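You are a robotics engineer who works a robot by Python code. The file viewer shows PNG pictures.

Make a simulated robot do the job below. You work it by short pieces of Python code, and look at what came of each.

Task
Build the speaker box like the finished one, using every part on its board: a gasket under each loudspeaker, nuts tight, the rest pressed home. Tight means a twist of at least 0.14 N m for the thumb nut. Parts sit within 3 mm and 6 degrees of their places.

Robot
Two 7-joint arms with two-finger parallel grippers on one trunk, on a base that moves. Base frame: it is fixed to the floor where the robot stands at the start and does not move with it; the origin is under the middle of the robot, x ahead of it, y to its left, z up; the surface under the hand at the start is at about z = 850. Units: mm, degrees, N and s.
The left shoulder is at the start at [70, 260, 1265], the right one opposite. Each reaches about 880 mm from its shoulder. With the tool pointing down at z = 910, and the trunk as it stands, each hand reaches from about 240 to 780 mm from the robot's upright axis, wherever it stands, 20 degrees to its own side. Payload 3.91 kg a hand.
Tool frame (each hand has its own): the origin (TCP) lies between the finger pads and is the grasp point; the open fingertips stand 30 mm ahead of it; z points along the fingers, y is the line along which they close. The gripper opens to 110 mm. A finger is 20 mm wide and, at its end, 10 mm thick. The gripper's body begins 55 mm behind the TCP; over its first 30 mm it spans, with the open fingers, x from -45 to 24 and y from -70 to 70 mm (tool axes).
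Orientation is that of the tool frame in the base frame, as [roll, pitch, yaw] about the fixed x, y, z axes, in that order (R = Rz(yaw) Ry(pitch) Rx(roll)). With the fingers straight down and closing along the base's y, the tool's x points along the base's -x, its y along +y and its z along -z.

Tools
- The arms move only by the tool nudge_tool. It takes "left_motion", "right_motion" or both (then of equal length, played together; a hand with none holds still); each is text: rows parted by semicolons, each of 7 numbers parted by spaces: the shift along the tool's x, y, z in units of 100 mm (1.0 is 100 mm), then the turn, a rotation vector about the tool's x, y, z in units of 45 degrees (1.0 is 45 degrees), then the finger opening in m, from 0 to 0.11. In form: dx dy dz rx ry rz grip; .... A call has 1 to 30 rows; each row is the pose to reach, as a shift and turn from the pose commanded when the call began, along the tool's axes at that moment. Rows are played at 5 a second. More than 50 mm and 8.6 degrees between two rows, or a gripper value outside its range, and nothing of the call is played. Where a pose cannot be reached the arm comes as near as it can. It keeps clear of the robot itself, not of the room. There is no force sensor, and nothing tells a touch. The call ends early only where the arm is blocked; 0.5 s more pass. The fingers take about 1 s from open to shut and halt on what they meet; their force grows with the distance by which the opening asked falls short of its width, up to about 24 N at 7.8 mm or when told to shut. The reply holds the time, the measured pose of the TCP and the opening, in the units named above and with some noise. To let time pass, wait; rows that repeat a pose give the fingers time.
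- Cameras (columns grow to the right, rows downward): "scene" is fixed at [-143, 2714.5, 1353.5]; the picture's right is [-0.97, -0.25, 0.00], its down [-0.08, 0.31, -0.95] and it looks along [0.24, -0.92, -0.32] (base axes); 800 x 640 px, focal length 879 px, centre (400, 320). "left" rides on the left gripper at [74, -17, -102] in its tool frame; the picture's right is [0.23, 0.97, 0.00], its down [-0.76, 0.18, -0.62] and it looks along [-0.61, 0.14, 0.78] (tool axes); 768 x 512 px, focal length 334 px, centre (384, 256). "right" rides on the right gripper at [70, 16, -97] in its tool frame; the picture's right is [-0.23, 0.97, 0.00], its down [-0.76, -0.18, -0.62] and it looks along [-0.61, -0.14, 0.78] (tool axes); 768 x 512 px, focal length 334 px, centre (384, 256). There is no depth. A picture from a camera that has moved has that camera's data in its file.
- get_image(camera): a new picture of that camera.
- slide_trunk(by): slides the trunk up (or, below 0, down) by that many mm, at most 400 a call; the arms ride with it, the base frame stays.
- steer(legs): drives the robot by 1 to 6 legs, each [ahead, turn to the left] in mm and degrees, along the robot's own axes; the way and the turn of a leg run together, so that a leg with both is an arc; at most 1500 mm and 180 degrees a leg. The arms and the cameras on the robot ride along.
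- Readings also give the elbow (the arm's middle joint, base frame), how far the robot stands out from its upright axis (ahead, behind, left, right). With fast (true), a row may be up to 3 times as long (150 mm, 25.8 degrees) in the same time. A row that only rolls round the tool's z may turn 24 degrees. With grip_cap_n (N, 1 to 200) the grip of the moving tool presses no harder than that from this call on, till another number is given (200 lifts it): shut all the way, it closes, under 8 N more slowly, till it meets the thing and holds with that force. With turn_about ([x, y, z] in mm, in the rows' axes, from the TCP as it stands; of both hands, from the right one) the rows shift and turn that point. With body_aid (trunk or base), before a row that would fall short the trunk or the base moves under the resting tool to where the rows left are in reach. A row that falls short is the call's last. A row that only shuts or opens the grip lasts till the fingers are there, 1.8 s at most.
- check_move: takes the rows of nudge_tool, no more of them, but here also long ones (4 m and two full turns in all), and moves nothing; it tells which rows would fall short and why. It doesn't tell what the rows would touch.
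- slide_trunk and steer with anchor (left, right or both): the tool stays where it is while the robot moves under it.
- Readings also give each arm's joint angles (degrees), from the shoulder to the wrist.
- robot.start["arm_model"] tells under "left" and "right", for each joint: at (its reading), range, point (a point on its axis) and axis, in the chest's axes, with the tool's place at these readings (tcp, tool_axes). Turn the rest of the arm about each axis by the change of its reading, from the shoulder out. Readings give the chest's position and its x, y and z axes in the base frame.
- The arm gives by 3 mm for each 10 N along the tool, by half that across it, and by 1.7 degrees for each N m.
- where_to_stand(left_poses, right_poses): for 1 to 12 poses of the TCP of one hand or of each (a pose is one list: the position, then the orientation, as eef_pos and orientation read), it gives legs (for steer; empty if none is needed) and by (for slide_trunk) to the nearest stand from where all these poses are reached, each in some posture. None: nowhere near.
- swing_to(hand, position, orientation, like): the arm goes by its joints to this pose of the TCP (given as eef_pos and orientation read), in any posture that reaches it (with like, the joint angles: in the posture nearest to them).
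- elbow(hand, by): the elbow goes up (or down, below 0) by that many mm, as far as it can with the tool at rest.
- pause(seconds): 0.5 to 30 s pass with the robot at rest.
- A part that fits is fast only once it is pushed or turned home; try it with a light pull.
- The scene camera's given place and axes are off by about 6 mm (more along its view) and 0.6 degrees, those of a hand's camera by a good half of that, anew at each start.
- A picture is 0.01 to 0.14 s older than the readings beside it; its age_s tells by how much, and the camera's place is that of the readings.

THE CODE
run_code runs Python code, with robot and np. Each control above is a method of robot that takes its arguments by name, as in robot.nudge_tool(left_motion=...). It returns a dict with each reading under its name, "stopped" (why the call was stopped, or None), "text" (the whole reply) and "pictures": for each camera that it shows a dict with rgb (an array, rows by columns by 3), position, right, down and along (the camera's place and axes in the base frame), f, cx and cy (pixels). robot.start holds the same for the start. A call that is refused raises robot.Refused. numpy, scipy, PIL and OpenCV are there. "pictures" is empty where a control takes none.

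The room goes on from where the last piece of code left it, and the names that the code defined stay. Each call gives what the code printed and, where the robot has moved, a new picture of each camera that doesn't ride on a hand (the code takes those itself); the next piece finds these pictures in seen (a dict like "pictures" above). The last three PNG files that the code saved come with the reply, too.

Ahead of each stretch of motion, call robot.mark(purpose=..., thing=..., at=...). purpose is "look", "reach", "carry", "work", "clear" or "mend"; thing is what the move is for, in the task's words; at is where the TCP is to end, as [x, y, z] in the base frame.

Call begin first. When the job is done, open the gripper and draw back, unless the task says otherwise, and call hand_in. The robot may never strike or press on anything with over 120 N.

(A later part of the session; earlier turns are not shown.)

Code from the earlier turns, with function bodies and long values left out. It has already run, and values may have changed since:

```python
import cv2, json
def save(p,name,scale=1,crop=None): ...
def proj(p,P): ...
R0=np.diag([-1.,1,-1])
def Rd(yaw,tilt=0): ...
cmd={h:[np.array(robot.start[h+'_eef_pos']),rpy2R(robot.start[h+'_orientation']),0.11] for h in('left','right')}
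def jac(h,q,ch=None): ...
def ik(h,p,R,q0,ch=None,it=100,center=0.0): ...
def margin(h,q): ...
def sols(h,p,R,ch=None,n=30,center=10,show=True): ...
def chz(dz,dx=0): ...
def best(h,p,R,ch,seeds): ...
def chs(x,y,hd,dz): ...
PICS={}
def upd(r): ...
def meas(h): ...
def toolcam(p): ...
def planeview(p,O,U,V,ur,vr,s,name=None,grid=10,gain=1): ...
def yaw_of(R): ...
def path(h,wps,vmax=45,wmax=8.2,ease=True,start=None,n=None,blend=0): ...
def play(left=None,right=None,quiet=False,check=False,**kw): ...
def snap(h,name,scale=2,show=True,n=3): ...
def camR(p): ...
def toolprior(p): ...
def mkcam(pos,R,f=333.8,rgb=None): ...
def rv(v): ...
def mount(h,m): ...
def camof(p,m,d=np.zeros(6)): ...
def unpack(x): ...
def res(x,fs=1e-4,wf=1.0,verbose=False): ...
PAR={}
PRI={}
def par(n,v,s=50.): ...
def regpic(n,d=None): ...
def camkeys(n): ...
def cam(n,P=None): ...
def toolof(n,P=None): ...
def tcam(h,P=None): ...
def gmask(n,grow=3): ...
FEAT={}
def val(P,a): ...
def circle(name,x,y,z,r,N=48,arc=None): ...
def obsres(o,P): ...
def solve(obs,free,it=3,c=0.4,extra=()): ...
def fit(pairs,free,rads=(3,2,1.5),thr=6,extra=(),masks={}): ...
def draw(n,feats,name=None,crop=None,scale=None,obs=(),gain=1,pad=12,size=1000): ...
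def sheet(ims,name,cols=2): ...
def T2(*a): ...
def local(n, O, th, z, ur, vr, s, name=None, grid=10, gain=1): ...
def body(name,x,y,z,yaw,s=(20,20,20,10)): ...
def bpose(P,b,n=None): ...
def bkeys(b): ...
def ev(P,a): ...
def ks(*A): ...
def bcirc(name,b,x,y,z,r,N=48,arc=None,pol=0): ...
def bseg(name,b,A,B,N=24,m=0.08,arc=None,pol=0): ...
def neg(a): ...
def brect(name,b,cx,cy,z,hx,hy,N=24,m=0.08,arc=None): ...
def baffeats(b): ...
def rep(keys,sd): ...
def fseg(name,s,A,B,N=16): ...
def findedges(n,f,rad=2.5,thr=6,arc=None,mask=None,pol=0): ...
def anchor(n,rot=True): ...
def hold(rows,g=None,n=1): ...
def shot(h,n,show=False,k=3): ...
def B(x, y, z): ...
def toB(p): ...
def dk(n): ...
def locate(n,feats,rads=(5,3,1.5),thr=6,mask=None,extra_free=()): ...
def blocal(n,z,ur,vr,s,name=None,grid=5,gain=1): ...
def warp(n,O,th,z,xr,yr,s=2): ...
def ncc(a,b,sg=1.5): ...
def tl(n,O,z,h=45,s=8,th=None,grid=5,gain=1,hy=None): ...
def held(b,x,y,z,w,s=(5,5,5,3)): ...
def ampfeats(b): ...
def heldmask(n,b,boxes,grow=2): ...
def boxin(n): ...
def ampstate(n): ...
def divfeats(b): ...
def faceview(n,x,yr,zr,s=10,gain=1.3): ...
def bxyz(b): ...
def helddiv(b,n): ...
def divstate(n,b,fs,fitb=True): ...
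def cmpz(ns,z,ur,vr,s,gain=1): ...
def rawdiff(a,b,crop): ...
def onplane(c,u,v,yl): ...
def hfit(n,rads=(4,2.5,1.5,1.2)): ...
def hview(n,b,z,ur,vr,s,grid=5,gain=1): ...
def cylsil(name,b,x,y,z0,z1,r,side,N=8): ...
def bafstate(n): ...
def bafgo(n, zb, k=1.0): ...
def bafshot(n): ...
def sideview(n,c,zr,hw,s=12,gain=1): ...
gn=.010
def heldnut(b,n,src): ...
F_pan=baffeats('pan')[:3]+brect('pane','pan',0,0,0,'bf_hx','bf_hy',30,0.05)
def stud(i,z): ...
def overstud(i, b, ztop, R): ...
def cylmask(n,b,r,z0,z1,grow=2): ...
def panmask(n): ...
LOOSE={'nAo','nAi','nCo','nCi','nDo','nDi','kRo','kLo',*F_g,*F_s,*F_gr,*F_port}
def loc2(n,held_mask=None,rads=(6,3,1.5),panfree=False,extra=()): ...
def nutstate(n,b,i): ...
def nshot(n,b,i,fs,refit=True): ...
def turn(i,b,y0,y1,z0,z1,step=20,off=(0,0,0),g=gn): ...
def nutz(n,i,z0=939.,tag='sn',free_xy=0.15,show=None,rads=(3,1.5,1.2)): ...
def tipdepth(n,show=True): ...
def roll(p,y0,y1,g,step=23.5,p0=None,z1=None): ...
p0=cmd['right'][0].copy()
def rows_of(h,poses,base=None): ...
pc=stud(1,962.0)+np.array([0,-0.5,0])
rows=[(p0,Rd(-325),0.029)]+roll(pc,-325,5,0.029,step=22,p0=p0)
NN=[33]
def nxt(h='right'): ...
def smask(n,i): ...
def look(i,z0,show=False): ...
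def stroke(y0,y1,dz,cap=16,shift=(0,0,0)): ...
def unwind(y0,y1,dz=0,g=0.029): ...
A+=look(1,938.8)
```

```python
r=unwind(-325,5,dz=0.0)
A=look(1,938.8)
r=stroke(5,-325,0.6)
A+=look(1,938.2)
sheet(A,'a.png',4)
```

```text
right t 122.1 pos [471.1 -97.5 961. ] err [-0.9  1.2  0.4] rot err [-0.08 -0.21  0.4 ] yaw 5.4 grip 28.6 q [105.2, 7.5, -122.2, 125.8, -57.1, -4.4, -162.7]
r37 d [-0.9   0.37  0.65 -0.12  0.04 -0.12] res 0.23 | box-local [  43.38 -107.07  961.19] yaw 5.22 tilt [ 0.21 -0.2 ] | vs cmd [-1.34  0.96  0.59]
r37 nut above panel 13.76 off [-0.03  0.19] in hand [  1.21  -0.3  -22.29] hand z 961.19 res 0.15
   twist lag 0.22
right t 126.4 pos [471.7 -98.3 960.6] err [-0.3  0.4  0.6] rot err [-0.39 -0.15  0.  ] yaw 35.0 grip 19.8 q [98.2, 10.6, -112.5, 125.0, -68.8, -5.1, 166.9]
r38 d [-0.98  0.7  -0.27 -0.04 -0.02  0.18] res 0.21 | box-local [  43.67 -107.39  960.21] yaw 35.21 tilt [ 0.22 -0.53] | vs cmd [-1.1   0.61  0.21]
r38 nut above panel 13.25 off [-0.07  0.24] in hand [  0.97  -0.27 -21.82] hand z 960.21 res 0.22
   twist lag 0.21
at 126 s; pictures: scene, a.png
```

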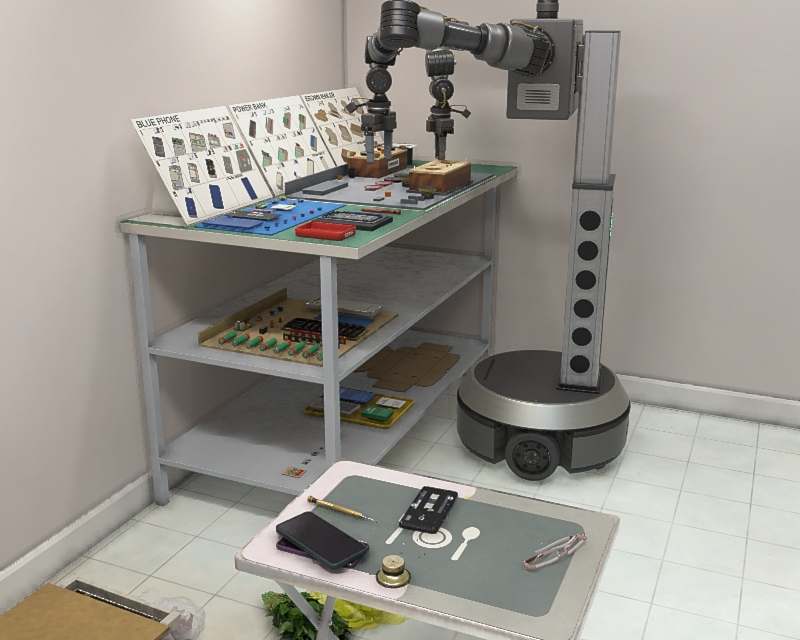

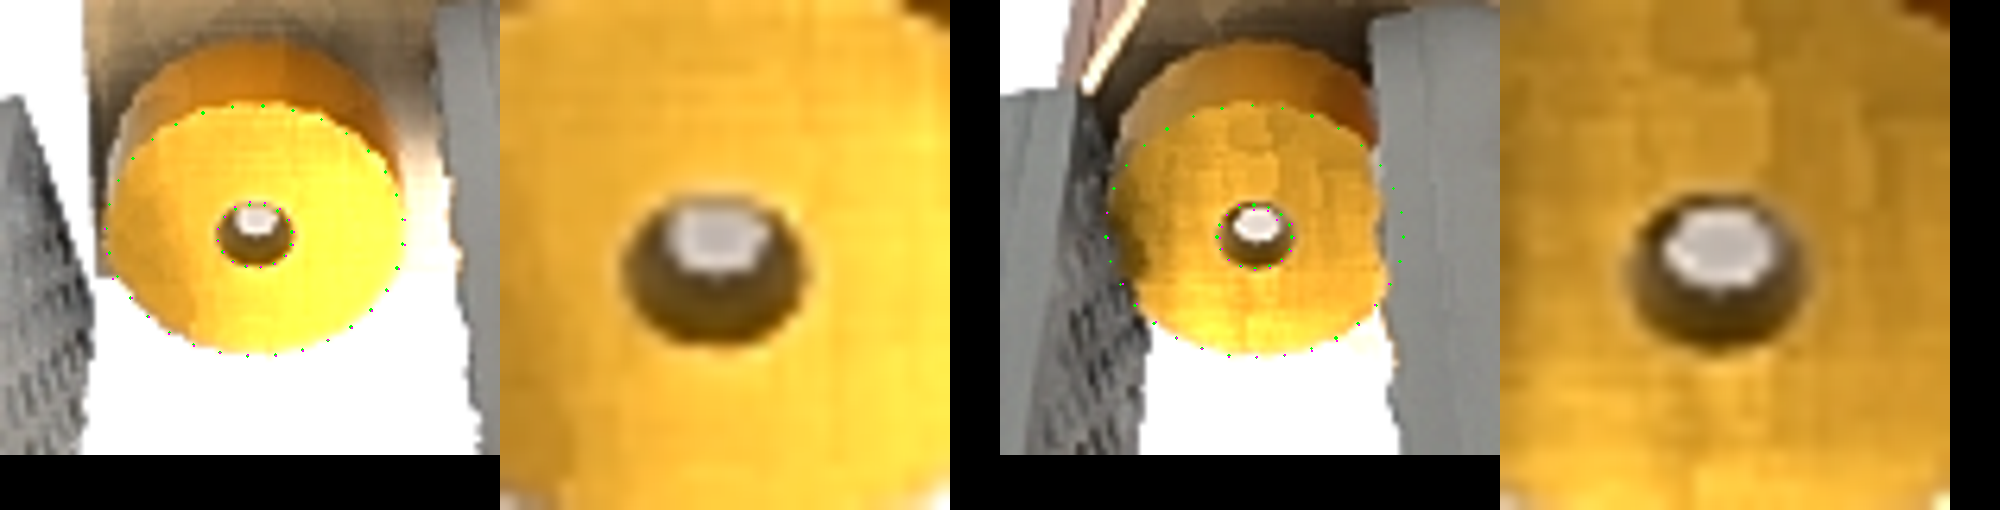

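```python
par('tip_r',1.7,0.3); par('tip_d',3.5,3)
def tipfit(n,d0,free_r=False):
    # call after nutz(n,..)
    PAR['tip_d']=-d0; PRI['tip_d']=(-d0,3)
    f=bcirc('sntip','sn',0,0,'tip_d','tip_r',16); FEAT[f]['nomask']=True
    # blob centroid of the low-saturation bright spot
    c=cam(n); o=bxyz('sn'); uv=proj(c,o[None])[0]; im=PICS[n]['rgb'].astype(float)
    x0,y0=int(uv[0])-8,int(uv[1])-8; sub=im[y0:y0+16,x0:x0+16]
    big=cv2.resize(sub,None,fx=8,fy=8,interpolation=cv2.INTER_CUBIC); yy,xx=np.mgrid[:128,:128]; U=x0+(xx+0.5)/8; V=y0+(yy+0.5)/8
    inside=((U-uv[0])/6.0)**2+((V-uv[1])/5.2)**2<1
    bl=big[...,2]; mx=bl[inside].max(); base=np.percentile(bl[inside],10); m=inside&(bl>(mx+base)/2)
    col=np.abs(U-U[m].mean())<0.8; vb=V[m&col].max()
    # depth from lower edge of the flat
    ds=np.linspace(0,8,81); dirn=c['position'][:2]-o[:2]; dirn/=np.linalg.norm(dirn)
    vs=[proj(c,(o+np.r_[-dirn*1.7,-d])[None])[0][1] for d in ds]
    return np.interp(-vb,-np.array(vs),ds)
for n,z in [('r29',940.9),('r31',940.4),('r32',940.3),('r33',940.2),('r34',939.7),('r35',939.6),('r36',939),('r37',938.9),('r38',938.3)]:
    nutz(n,1,z); print('    tip depth %.2f'%tipfit(n,4))
```

```text
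r29 nut above panel 15.82 off [0.06 0.29] in hand [  0.69  -0.26 -22.93] hand z 963.89 res 0.14
    tip depth 4.87
r31 nut above panel 15.33 off [-0.17  0.15] in hand [  1.84   0.19 -21.88] hand z 962.34 res 0.31
    tip depth 4.36
r32 nut above panel 15.33 off [-0.13  0.37] in hand [  1.22  -0.57 -21.04] hand z 961.51 res 0.47
    tip depth 4.37
r33 nut above panel 15.10 off [-0.    0.33] in hand [  0.57   0.36 -21.3 ] hand z 961.53 res 0.19
    tip depth 4.27
r34 nut above panel 14.63 off [-0.09  0.28] in hand [  0.32  -0.21 -21.65] hand z 961.41 res 0.24
    tip depth 3.13
r35 nut above panel 14.46 off [0.01 0.3 ] in hand [  1.08   0.68 -21.93] hand z 961.53 res 0.16
    tip depth 0.00
r36 nut above panel 13.80 off [-0.11  0.24] in hand [ -0.22  -0.2  -21.91] hand z 960.85 res 0.12
    tip depth 2.57
r37 nut above panel 13.76 off [-0.03  0.19] in hand [  1.21  -0.3  -22.29] hand z 961.19 res 0.15
    tip depth 2.75
r38 nut above panel 13.25 off [-0.07  0.24] in hand [  0.97  -0.27 -21.82] hand z 960.21 res 0.22
    tip depth 2.02
at 126 s; pictures: none, as the robot has not moved
```

```python
def look(i,z0,show=False):
    n=nxt(); shot('right',n,show=show); loc2(n,smask(n,i)); im=nutz(n,i,z0); 
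    p,R=toolof(n); print('   twist lag %.2f'%((yaw_of(R)-yaw_of(cmd['right'][1])+180)%360-180),'tip depth %.2f'%tipfit(n,3)); return [im,tipdepth(n)]
r=unwind(-325,5,dz=0.0)
A=look(1,938.2)
r=stroke(5,-171,0.3)
A+=look(1,938.0)
sheet(A,'a.png',4)
```

```text
right t 130.4 pos [472.  -98.1 960.7] err [0.  0.6 0.7] rot err [-0.07 -0.31 -0.  ] yaw 5.0 grip 28.9 q [105.0, 7.5, -122.3, 125.5, -57.0, -4.5, -162.7]
r39 d [-1.49  1.15  0.25 -0.09 -0.06  0.1 ] res 0.20 | box-local [  43.88 -106.81  960.38] yaw 5.18 tilt [ 0.37 -0.15] | vs cmd [-0.8   1.14  0.38]
r39 nut above panel 13.28 off [0.02 0.27] in hand [  0.64  -0.38 -21.96] hand z 960.38 res 0.13
   twist lag 0.18 tip depth 1.93
right t 133.3 pos [472.1 -98.1 960.2] err [0.1 0.6 0.5] rot err [-0.35 -0.36 -0.1 ] yaw -171.1 grip 19.9 q [102.0, 9.3, -116.9, 125.6, -63.3, -4.5, 13.6]
r40 d [-0.2   0.31  0.01 -0.06  0.1  -0.07] res 0.28 | box-local [  44.9  -106.99  959.96] yaw -171.17 tilt [ 0.25 -0.41] | vs cmd [0.17 0.82 0.26]
r40 nut above panel 13.77 off [0.   0.02] in hand [  0.28   0.1  -21.05] hand z 959.96 res 0.21
   twist lag -0.17 tip depth 1.66
at 133 s; pictures: scene, a.png
```

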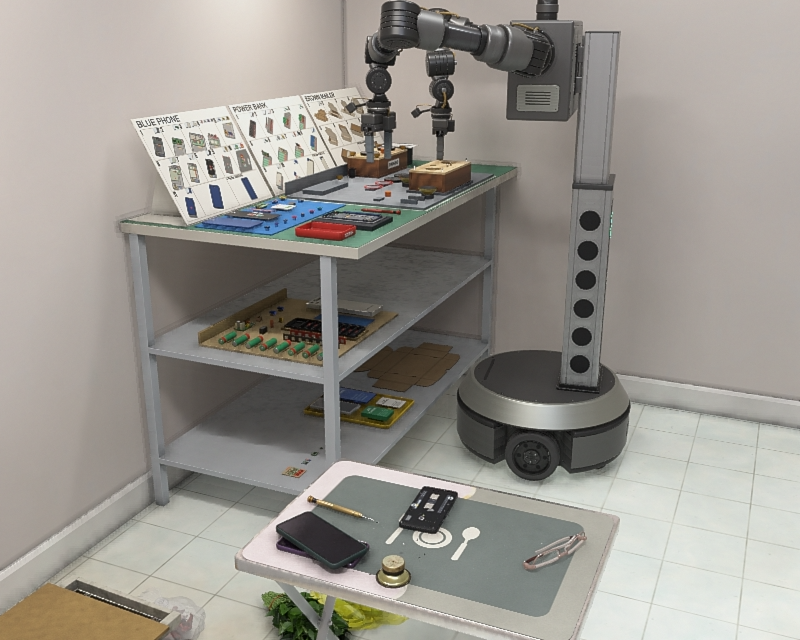

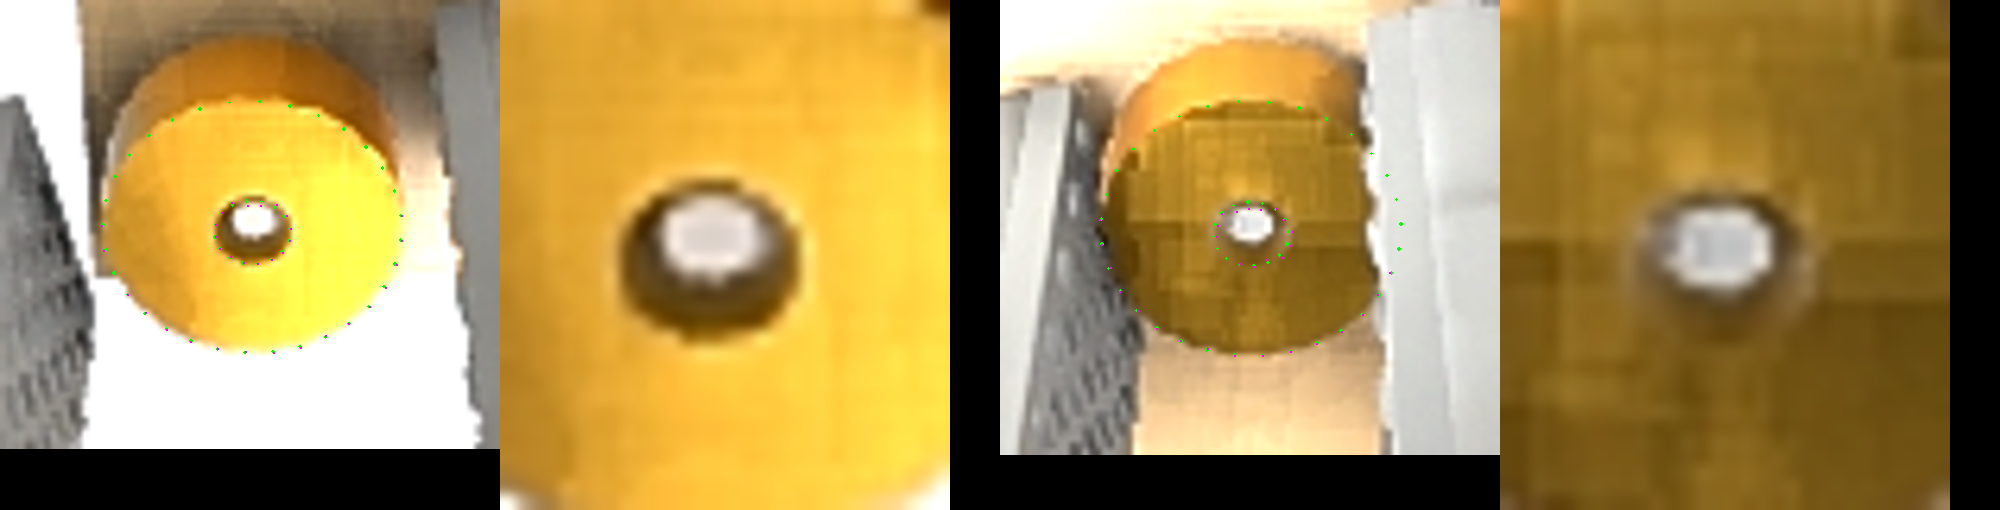

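```python
def more(y0,y1,dz,cap=16):
    p=cmd['right'][0].copy(); return play(right=roll(p+[0,0,-dz],y0,y1,gn,step=22.1,p0=p),grip_cap_n=cap)
r=more(-171,-325,0.3)
A=look(1,937.8)
sheet(A,'a.png',4)
```

```text
right t 135.5 pos [472.3 -96.9 960.4] err [0.3 1.8 1. ] rot err [-0.44 -0.07 -0.1 ] yaw 34.9 grip 19.9 q [98.8, 10.7, -112.2, 125.3, -68.8, -4.4, 167.2]
r41 d [-0.45  0.07  0.44 -0.04 -0.03  0.01] res 0.28 | box-local [  44.5  -106.61  959.92] yaw 34.88 tilt [ 0.15 -0.57] | vs cmd [-0.16  1.25  0.52]
r41 nut above panel 12.63 off [-0.09  0.25] in hand [ -0.16  -0.23 -22.15] hand z 959.92 res 0.17
   twist lag -0.12 tip depth 1.68
at 136 s; pictures: scene, a.png
```

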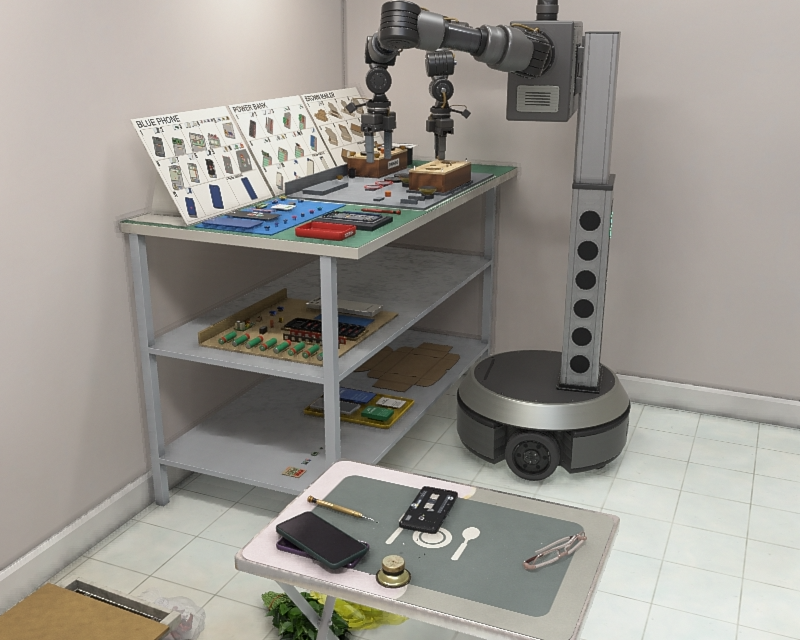

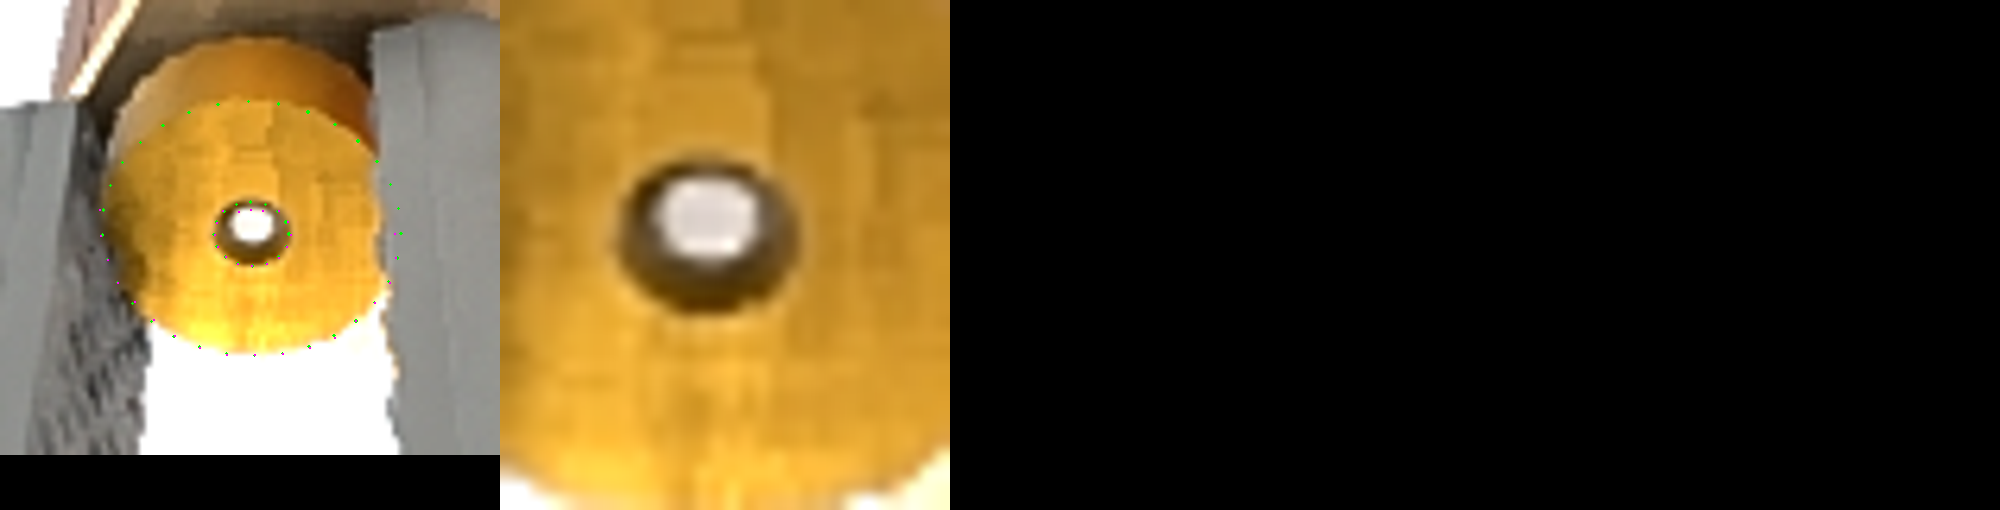

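```python
r=unwind(-325,5,dz=0.0)
A=look(1,937.7)
r=stroke(5,-171,0.3)
A+=look(1,938.0)
sheet(A,'a.png',4)
```

```text
right t 139.5 pos [471.9 -97.  959.9] err [-0.1  1.7  0.5] rot err [-0.18 -0.22  0.3 ] yaw 5.3 grip 28.9 q [105.1, 7.4, -122.2, 125.4, -57.1, -4.2, -162.9]
r42 d [-0.27  0.17 -0.11 -0.14  0.03  0.03] res 0.24 | box-local [  43.83 -106.41  959.48] yaw 5.33 tilt [ 0.13 -0.33] | vs cmd [-0.8   1.55  0.08]
r42 nut above panel 12.60 off [-0.    0.19] in hand [  0.67  -0.8  -21.75] hand z 959.48 res 0.14
   twist lag 0.33 tip depth 1.71
right t 142.2 pos [472.8 -97.9 958.8] err [ 0.8  0.8 -0.3] rot err [-0.28 -0.15 -0.1 ] yaw -171.1 grip 21.6 q [102.0, 9.3, -117.2, 125.4, -63.0, -4.3, 13.3]
r43 d [-1.22 -0.29  0.26 -0.03  0.09  0.14] res 0.32 | box-local [  44.67 -107.15  959.34] yaw -170.98 tilt [ 0.05 -0.31] | vs cmd [-0.07  0.69  0.24]
r43 nut above panel 13.96 off [-0.01  0.01] in hand [ -0.04   0.08 -20.24] hand z 959.34 res 0.29
   twist lag 0.02 tip depth 1.77
at 142 s; pictures: scene, a.png
```

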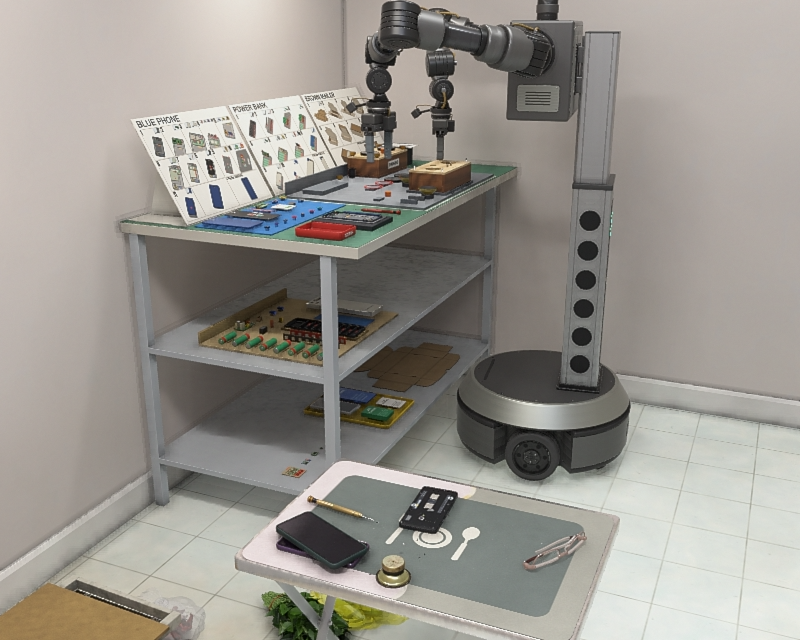

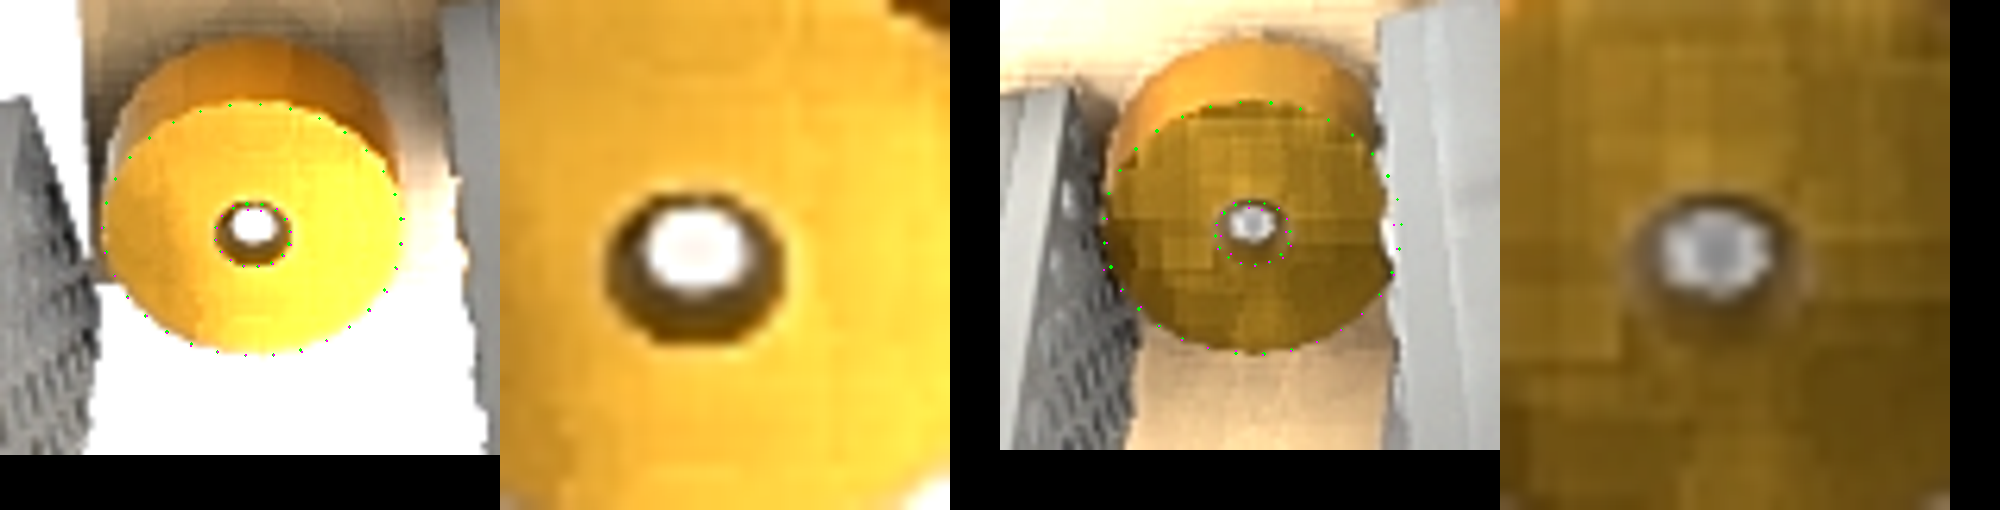

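```python
r=more(-171,-193,0.0)
A=look(1,938.0)
sheet(A,'a.png',4)
```

```text
right t 143.1 pos [473.3 -98.  958.7] err [ 1.3  0.7 -0.4] rot err [-0.43 -0.1  -0.  ] yaw 167.0 grip 19.7 q [101.2, 9.6, -116.0, 125.2, -64.3, -4.2, 35.0]
r44 d [ 0.01 -0.31  0.54 -0.02  0.06  0.08] res 0.29 | box-local [  45.52 -107.58  959.21] yaw 167.11 tilt [ 0.03 -0.4 ] | vs cmd [0.7  0.14 0.11]
r44 nut above panel 13.21 off [-0.08 -0.11] in hand [  0.86  -0.21 -20.86] hand z 959.21 res 0.27
   twist lag 0.11 tip depth 1.66
at 143 s; pictures: scene, a.png
```

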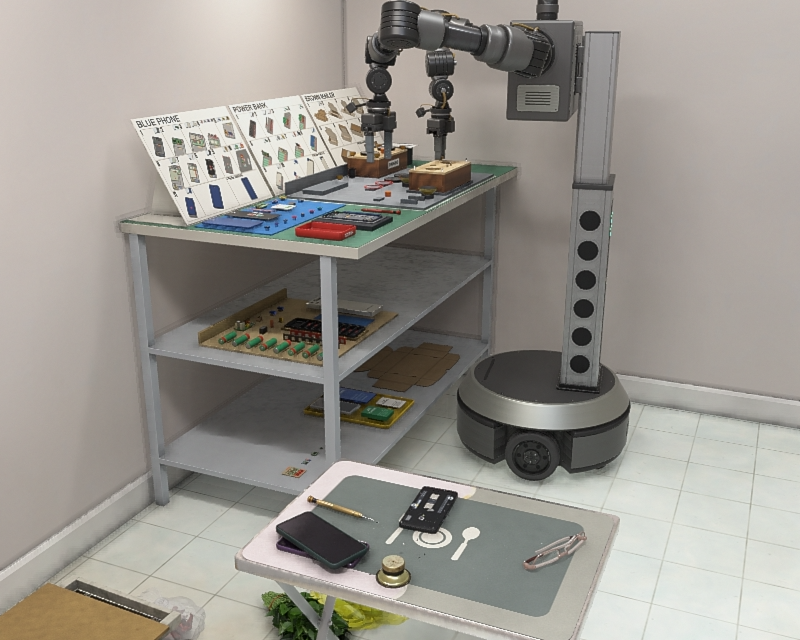

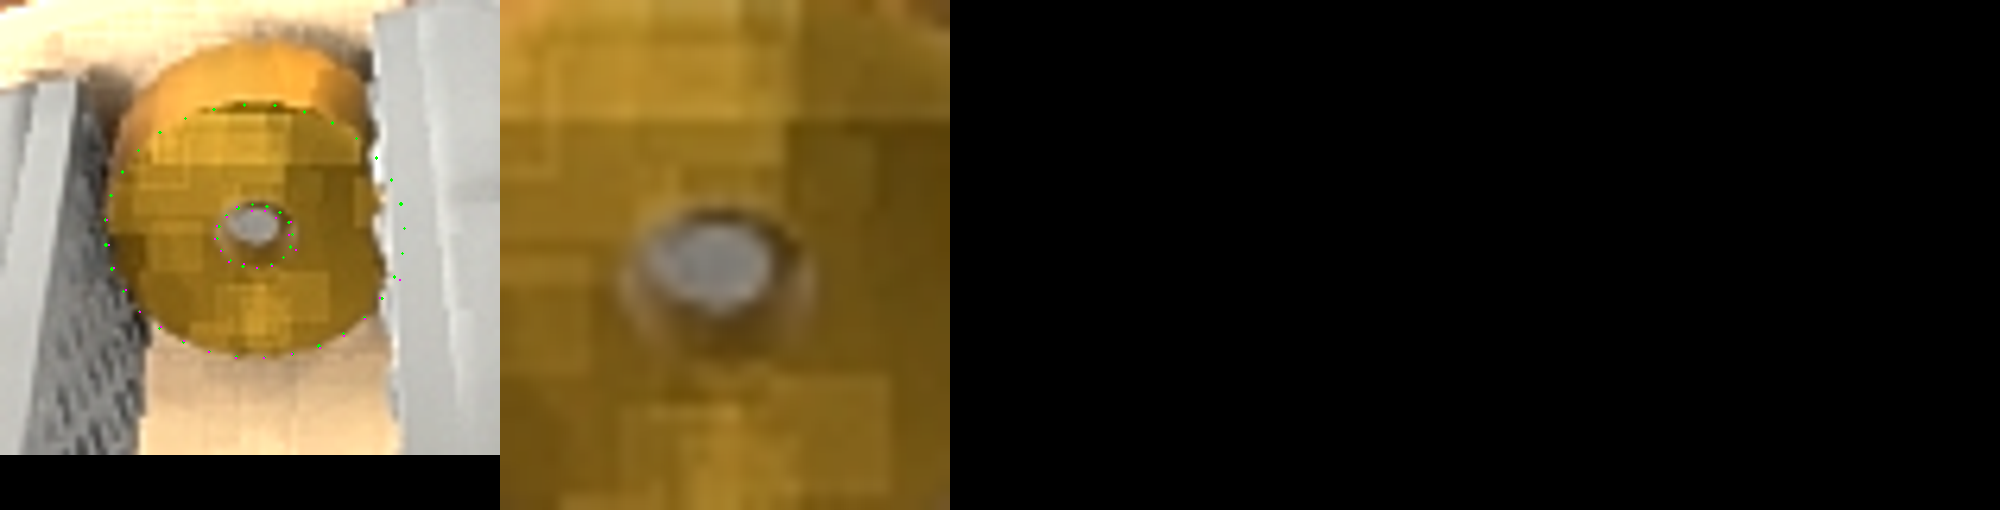

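```python
print(LOOSE)
nA=bxyz('nA'); print(nA,stud(3,960))
p0=cmd['right'][0].copy(); go=0.034
gA=nA+[0,0,23.5]
rows=[(p0,Rd(-193),go)]
w=path('right',[(p0+[0,0,22],Rd(-180),go),(np.r_[(p0[:2]+gA[:2])/2+[0,-8],985],Rd(-100),go),(np.r_[gA[:2],965],Rd(-20),go),(gA+[0,0,30],Rd(5),go),(gA,Rd(5),go)],vmax=25,wmax=20,blend=0.8,start=rows[0])
rows+=w
for p,R,g in rows: print(np.round(p,1),round(yaw_of(R),1))
r=play(right=rows,check=True)
chk=rows+path('right',[(gA+[0,0,85],Rd(5),go),(stud(3,980),Rd(5),go),(stud(3,960),Rd(5),go)],start=rows[-1])
r=play(right=chk,check=True)
```

```text
{'s1o', 'grRb', 'g1i', 's1i', 'nAi', 'g1o', 'kLo', 'g2o', 'grRo', 'porto', 'g2i', 's2i', 'nCi', 's2o', 'nCo', 'porti', 'nAo', 'kRo', 'grLb', 'grLo', 'nDi', 'nDo'}
[ 409.10669773 -162.67145368  869.59032071] [383.10521204 -84.70873483 960.        ]
[472.  -98.7 959.1] 167.0
[471.9 -98.8 970.7] 173.9
[ 467.6 -104.4  980.7] -169.5
[ 460.5 -113.4  982.5] -150.8
[ 453.1 -122.7  983.4] -132.0
[ 445.8 -132.   984.3] -113.3
[ 438.4 -139.9  983. ] -94.6
[ 431. -146.  979.] -75.8
[ 423.7 -151.6  974.3] -57.1
[ 416.3 -157.2  969.6] -38.4
[ 410.8 -161.4  960.2] -19.7
[ 409.1 -162.7  941.1] -5.7
[ 409.1 -162.7  917.7] 5.0
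[ 409.1 -162.7  901.3] 5.0
[ 409.1 -162.7  893.1] 5.0
check: every row is in reach
check: every row is in reach
at 143 s; pictures: scene
```

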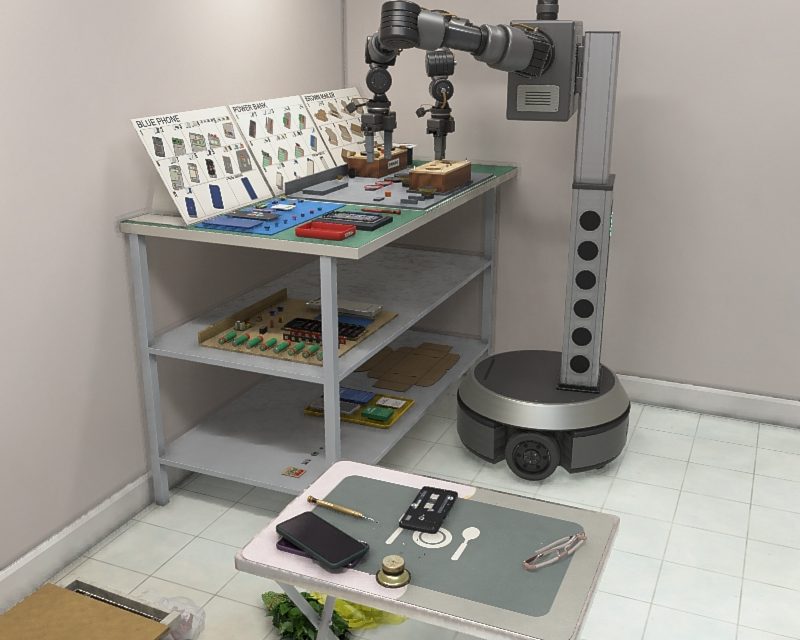

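```python
robot.mark(purpose='reach',thing='thumb nut (second)',at=gA.tolist())
try:
    r=play(right=rows)
except robot.Refused as e:
    print('refused',e)
```

```text
refused row 3 steps farther than a row can; nothing moved
at 143 s; pictures: scene
```

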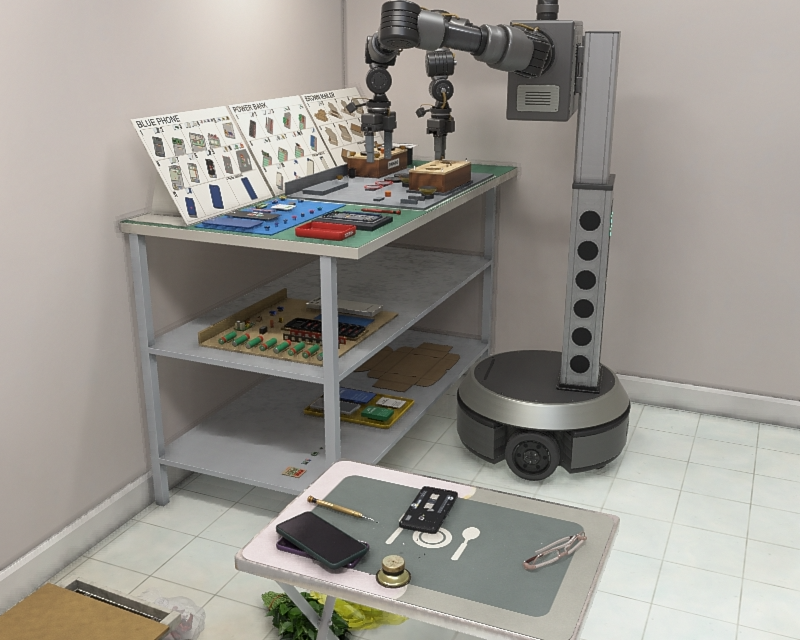

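```python
YA=-85
rows=[(p0,Rd(-193),go)]
w=path('right',[(p0+[0,0,22],Rd(-180),go),(np.r_[(p0[:2]+gA[:2])/2+[0,-8],985],Rd(-150),go),(np.r_[gA[:2],965],Rd(-118),go),(gA+[0,0,25],Rd(YA-8),go),(gA,Rd(YA),go)],vmax=25,wmax=8.2,blend=0.8,start=rows[0])
rows+=w
print(len(rows)); r=play(right=rows,check=True)
robot.mark(purpose='reach',thing='thumb nut (second)',at=gA.tolist())
r=play(right=rows)
n=nxt(); shot('right',n,show=True)
```

```text
16
check: every row is in reach
right t 147.1 pos [ 409.1 -163.   893.7] err [-0.  -0.3  0.6] rot err [-0.28 -0.23  0.1 ] yaw -84.9 grip 34.1 q [89.7, 16.1, -121.7, 135.7, -67.1, -22.3, -69.9]
at 147 s; pictures: scene, r45.png
```

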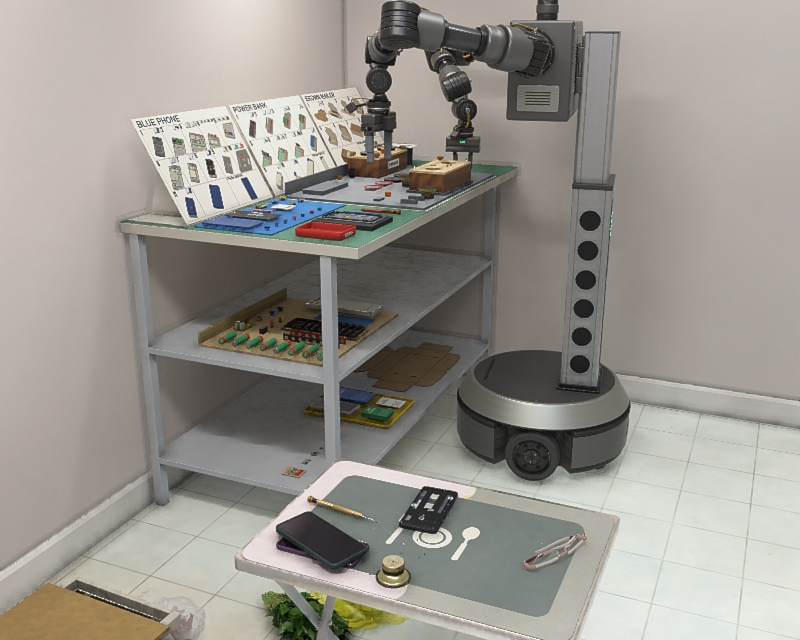

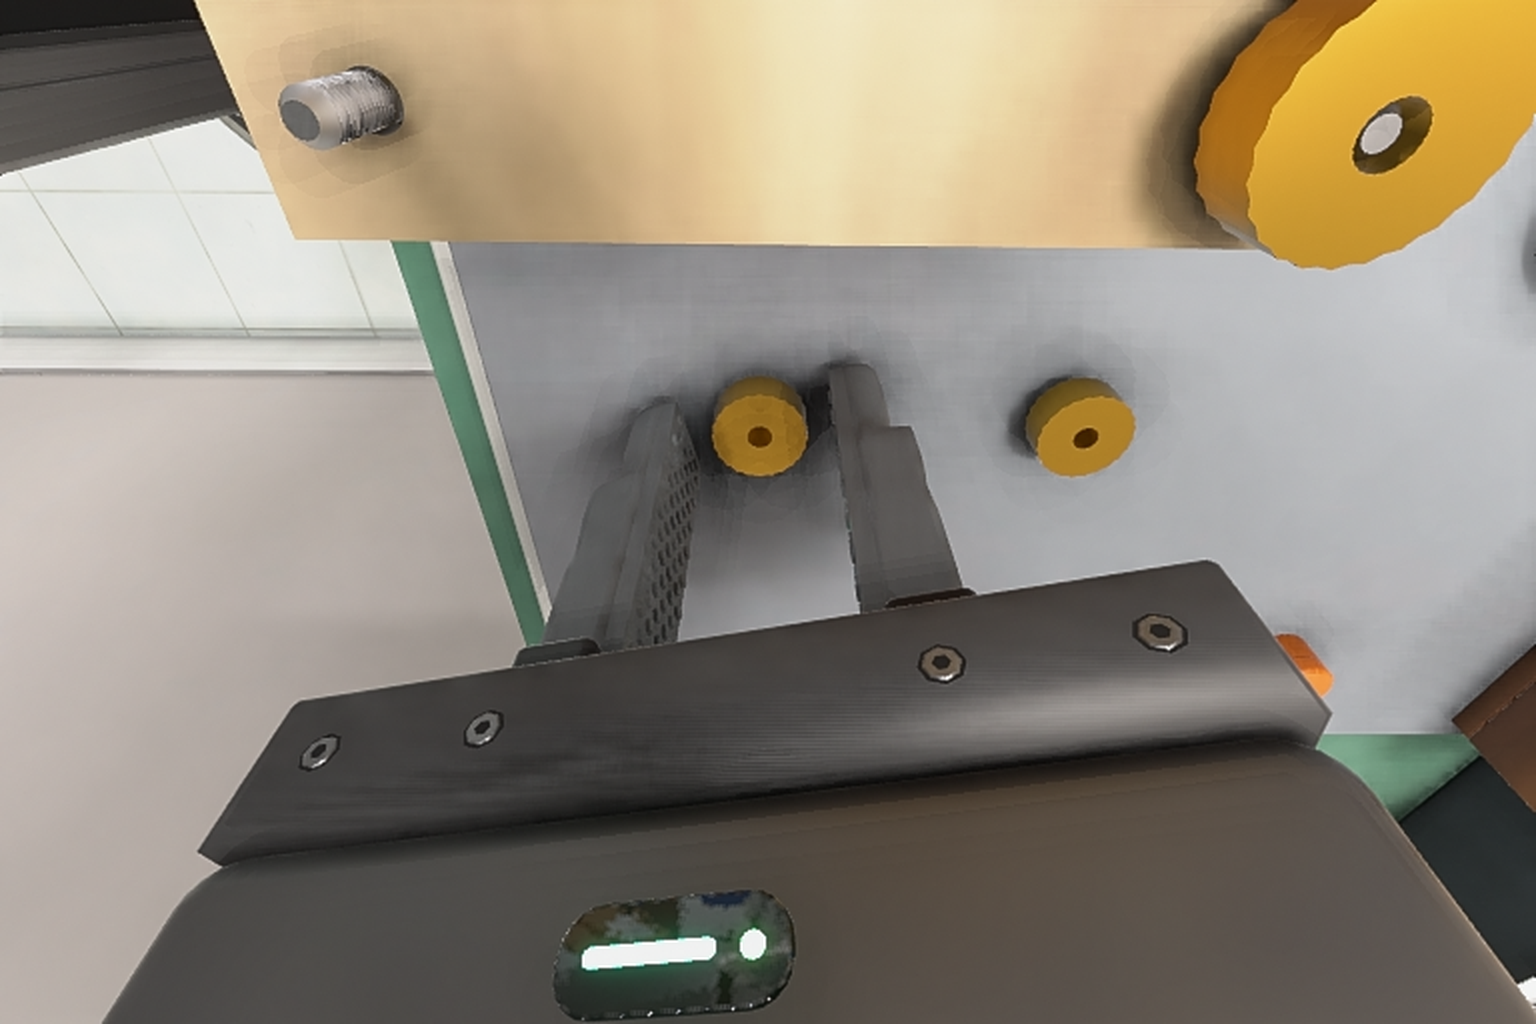

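```python
loc2(n)
p,R=toolof(n); print('nA in hand',(R@R0).T@(bxyz('nA')-p))
fs=heldnut('hnA',n,'nA')
draw(n,fs,'a.png',gain=1.3,size=600)
```

```text
r45 d [-0.17  0.91 -0.06 -0.01 -0.02 -0.05] res 0.11 | box-local [  -8.59 -179.53  893.31] yaw -84.94 tilt [ 0.18 -0.27] | vs cmd [-0.51  0.85  0.22]
nA in hand [  0.76992762   0.36281475 -23.72900926]
prior [  0.77   0.36 -23.73]
hnA_x 0.13(0.17), hnA_y -0.26(0.07), hnA_z -23.57(0.24)
at 147 s; pictures: a.png
```

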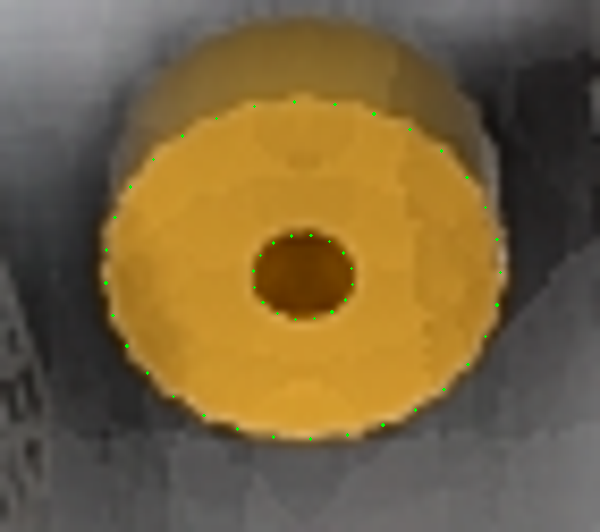

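```python
LOOSE-={'nAo','nAi'}
pg=cmd['right'][0].copy()
robot.mark(purpose='reach',thing='thumb nut (second)',at=pg.tolist())
r=play(right=[(pg,Rd(YA),gn)],grip_cap_n=16)
n=nxt(); shot('right',n); loc2(n); fsA=heldnut('hnA',n,'nA')
tg=overstud(3,'hnA',951,Rd(5))
rows=path('right',[(pg+[0,0,45],Rd(YA+14),gn),(np.r_[pg[:2]+[0,5],983],Rd(YA+36),gn),(tg+[2,-8,9],Rd(-10),gn),(tg,Rd(5),gn)],vmax=28,blend=0.8)
print(len(rows)); r=play(right=rows,check=True)
```

```text
right t 148.2 pos [ 409.5 -162.9  893.3] err [ 0.4 -0.2  0.2] rot err [-0.29 -0.13  0.2 ] yaw -84.8 grip 20.3 q [89.7, 16.1, -121.7, 135.6, -67.1, -22.3, -70.1]
r46 d [-0.2   0.75 -0.   -0.01  0.01  0.02] res 0.12 | box-local [  -8.19 -179.51  892.99] yaw -84.80 tilt [ 0.09 -0.29] | vs cmd [-0.11  0.81 -0.1 ]
prior [  0.7    0.01 -23.4 ]
hnA_x 0.22(0.17), hnA_y -0.10(0.08), hnA_z -23.34(0.24)
13
check: every row is in reach
at 148 s; pictures: scene
```

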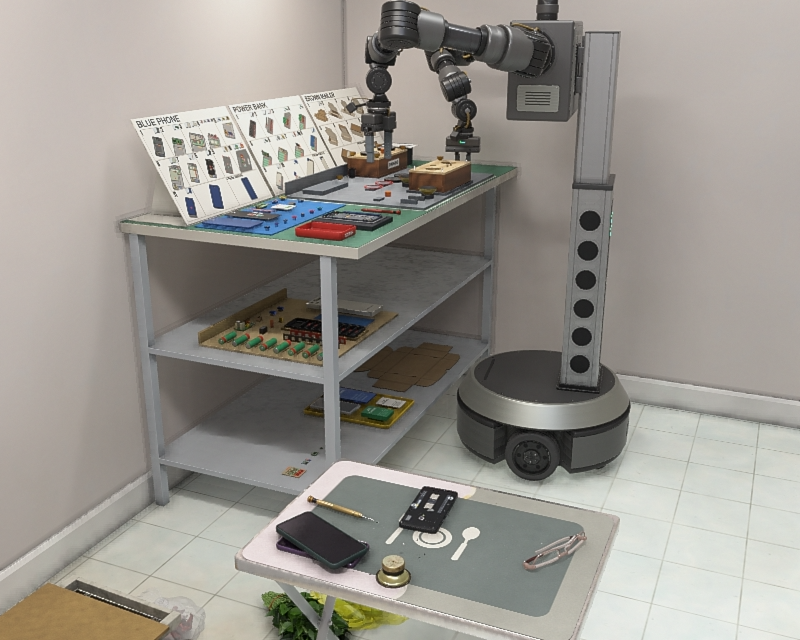

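```python
robot.mark(purpose='carry',thing='thumb nut (front right)',at=tg.tolist())
r=play(right=rows)
n=nxt(); nshot(n,'hnA',3,fsA); save(PICS[n],n+'.png',2)
print([f for f in F_pan]); print([ (k,round(PAR[k],2)) for k in PAR if k.startswith('st')])
```

```text
right t 151.3 pos [382.  -83.9 972.8] err [-0.9  0.7 -1.5] rot err [-0.69 -0.16 -0.1 ] yaw 4.9 grip 20.6 q [104.5, -1.8, -116.7, 140.2, -61.7, -10.1, -138.9]
r47 d [-1.14  1.08  0.85  0.05  0.    0.04] res 0.11 | box-local [ -47.12 -105.73  973.77] yaw 4.93 tilt [ 0.21 -0.59] | vs cmd [-1.54  1.47 -0.57]
   hnA_x 0.12(0.17), hnA_y -0.13(0.08), hnA_z -23.32(0.24)
   nut bottom off stud [-1.66  0.83] top z 950.45 (above panel 25.31)
['pan_s1', 'pan_s2', 'pan_p', 'pane0', 'pane1', 'pane2', 'pane3']
[('st_x', 44.9), ('st_y', 106.9), ('st_z', 18.0), ('st_r', np.float64(2.45)), ('st0_x', np.float64(45.24)), ('st0_y', np.float64(106.87)), ('st1_x', np.float64(44.77)), ('st1_y', np.float64(-107.33)), ('st2_x', np.float64(-44.58)), ('st2_y', np.float64(106.8)), ('st3_x', np.float64(-45.14)), ('st3_y', np.float64(-107.0))]
at 151 s; pictures: scene, r47.png
```

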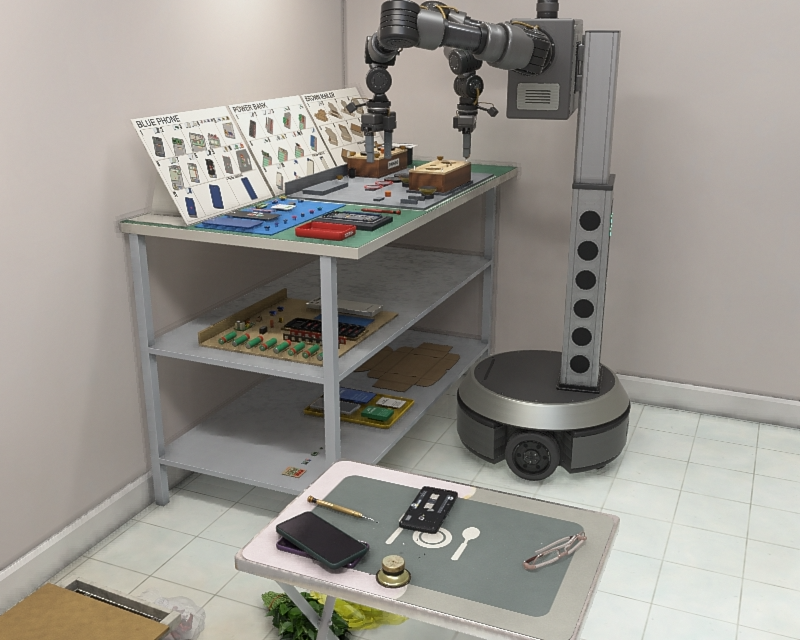

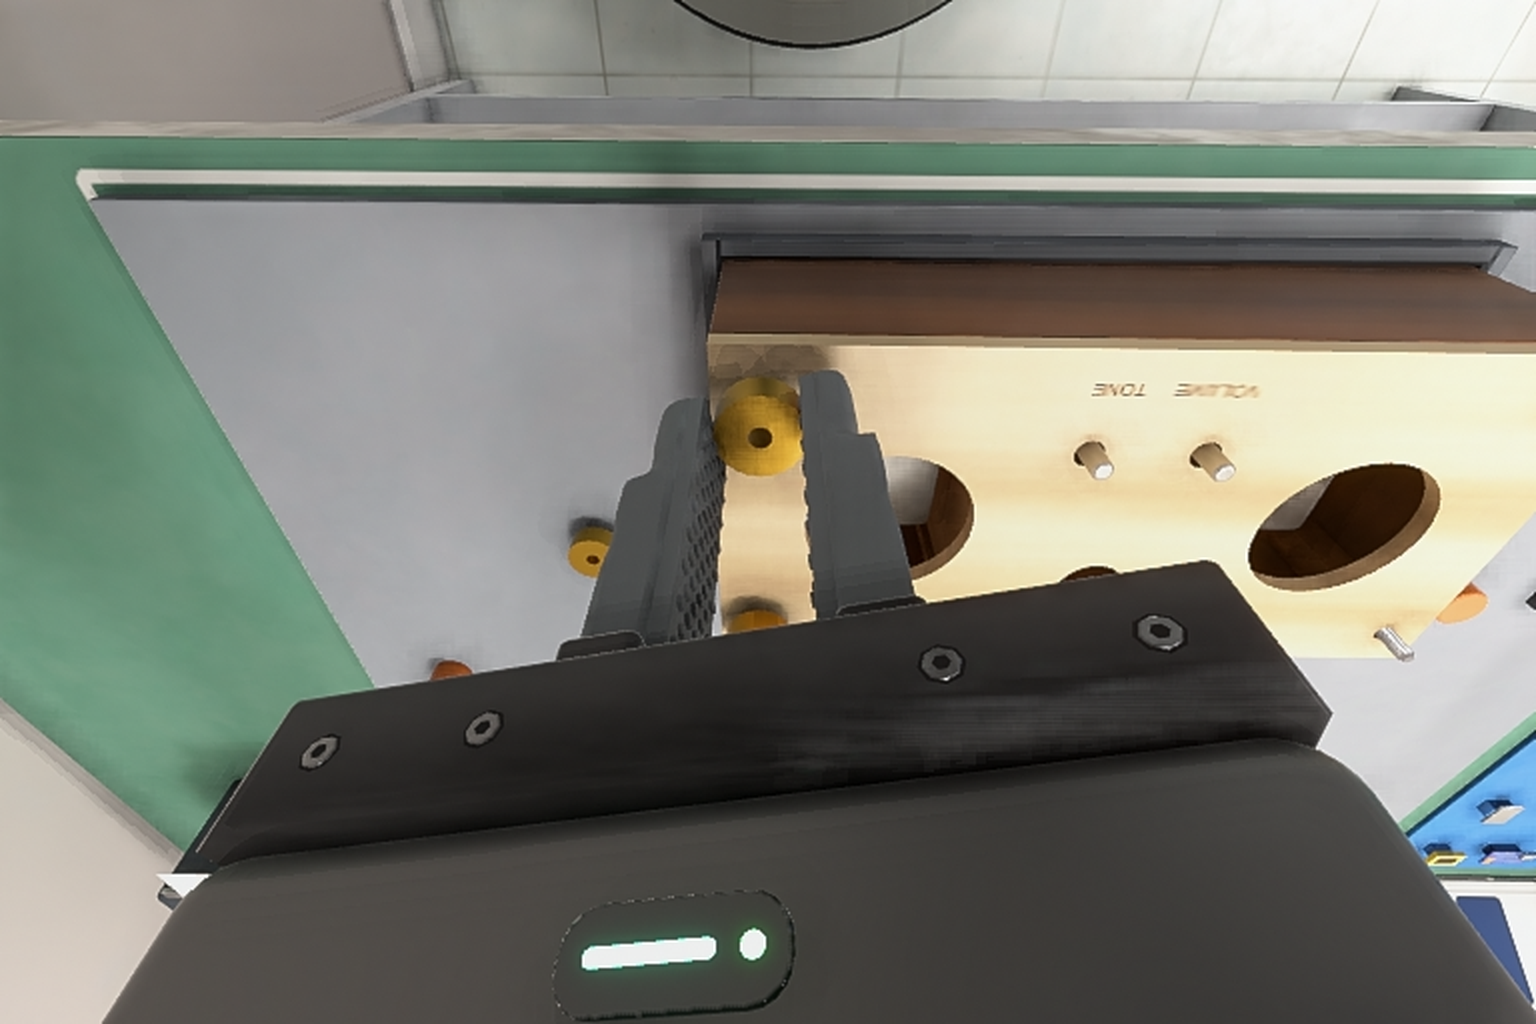

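```python
print([j['range'] for j in robot.start['arm_model']['right']['joints']] if 'joints' in robot.start['arm_model']['right'] else robot.start['arm_model']['right'])
anchor(n)
Y0=27
tg=overstud(3,'hnA',947.6,Rd(Y0))
rows=path('right',[(tg,Rd(Y0),gn)],vmax=10)
r=play(right=rows,check=True)
r=play(right=rows)
n=nxt(); nshot(n,'hnA',3,fsA)
```

```text
{'at': [130.34, 32.55, -96.55, 143.81, -70.07, 31.92, -154.95], 'range': [[-66.0, 170.0], [-23.0, 147.0], [-147.0, 147.0], [2.0, 144.0], [-84.0, 84.0], [-115.0, 115.0], [-172.0, 172.0]], 'point': [[69.8, -187.7, 0.1], [69.8, -260.1, 0.1], [142.8, -321.2, 62.1], [327.9, -437.7, 214.6], [297.3, -211.1, 164.4], [334.5, -193.5, 98.7], [334.7, -193.4, 43.7]], 'axis': [[0.0, -1.0, 0.0], [0.6474, 0.0, -0.7621], [0.6424, -0.5379, 0.5458], [-0.5964, 0.0962, 0.7969], [0.7677, 0.3583, 0.5313], [-0.4236, 0.9058, 0.0012], [0.0022, 0.0024, -1.0]], 'slides': [False, False, False, False, False, False, False], 'tcp': [334.9, -193.1, -91.3], 'tool_axes': [[-1.0, -0.0002, -0.0022], [-0.0002, 1.0, 0.0024], [0.0022, 0.0024, -1.0]]}
anchor right [-1.54  1.47 -0.57] [-0.59 -0.21 -0.08]
check: every row is in reach
right t 152.6 pos [384.4 -83.5 968.8] err [ 1.5  1.1 -2.1] rot err [0.22 0.23 0.1 ] yaw 27.1 grip 20.0 q [103.3, -0.4, -116.5, 139.9, -62.0, -10.8, -162.7]
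r48 d [-0.68  0.55  1.21  0.01  0.01 -0.22] res 0.15 | box-local [ -44.73 -106.17  970.67] yaw 26.95 tilt [-0.17  0.22] | vs cmd [ 0.69  0.71 -0.25]
   hnA_x -0.36(0.17), hnA_y -0.07(0.08), hnA_z -23.30(0.24)
   nut bottom off stud [0.03 0.69] top z 947.37 (above panel 22.23)
at 153 s; pictures: scene
```

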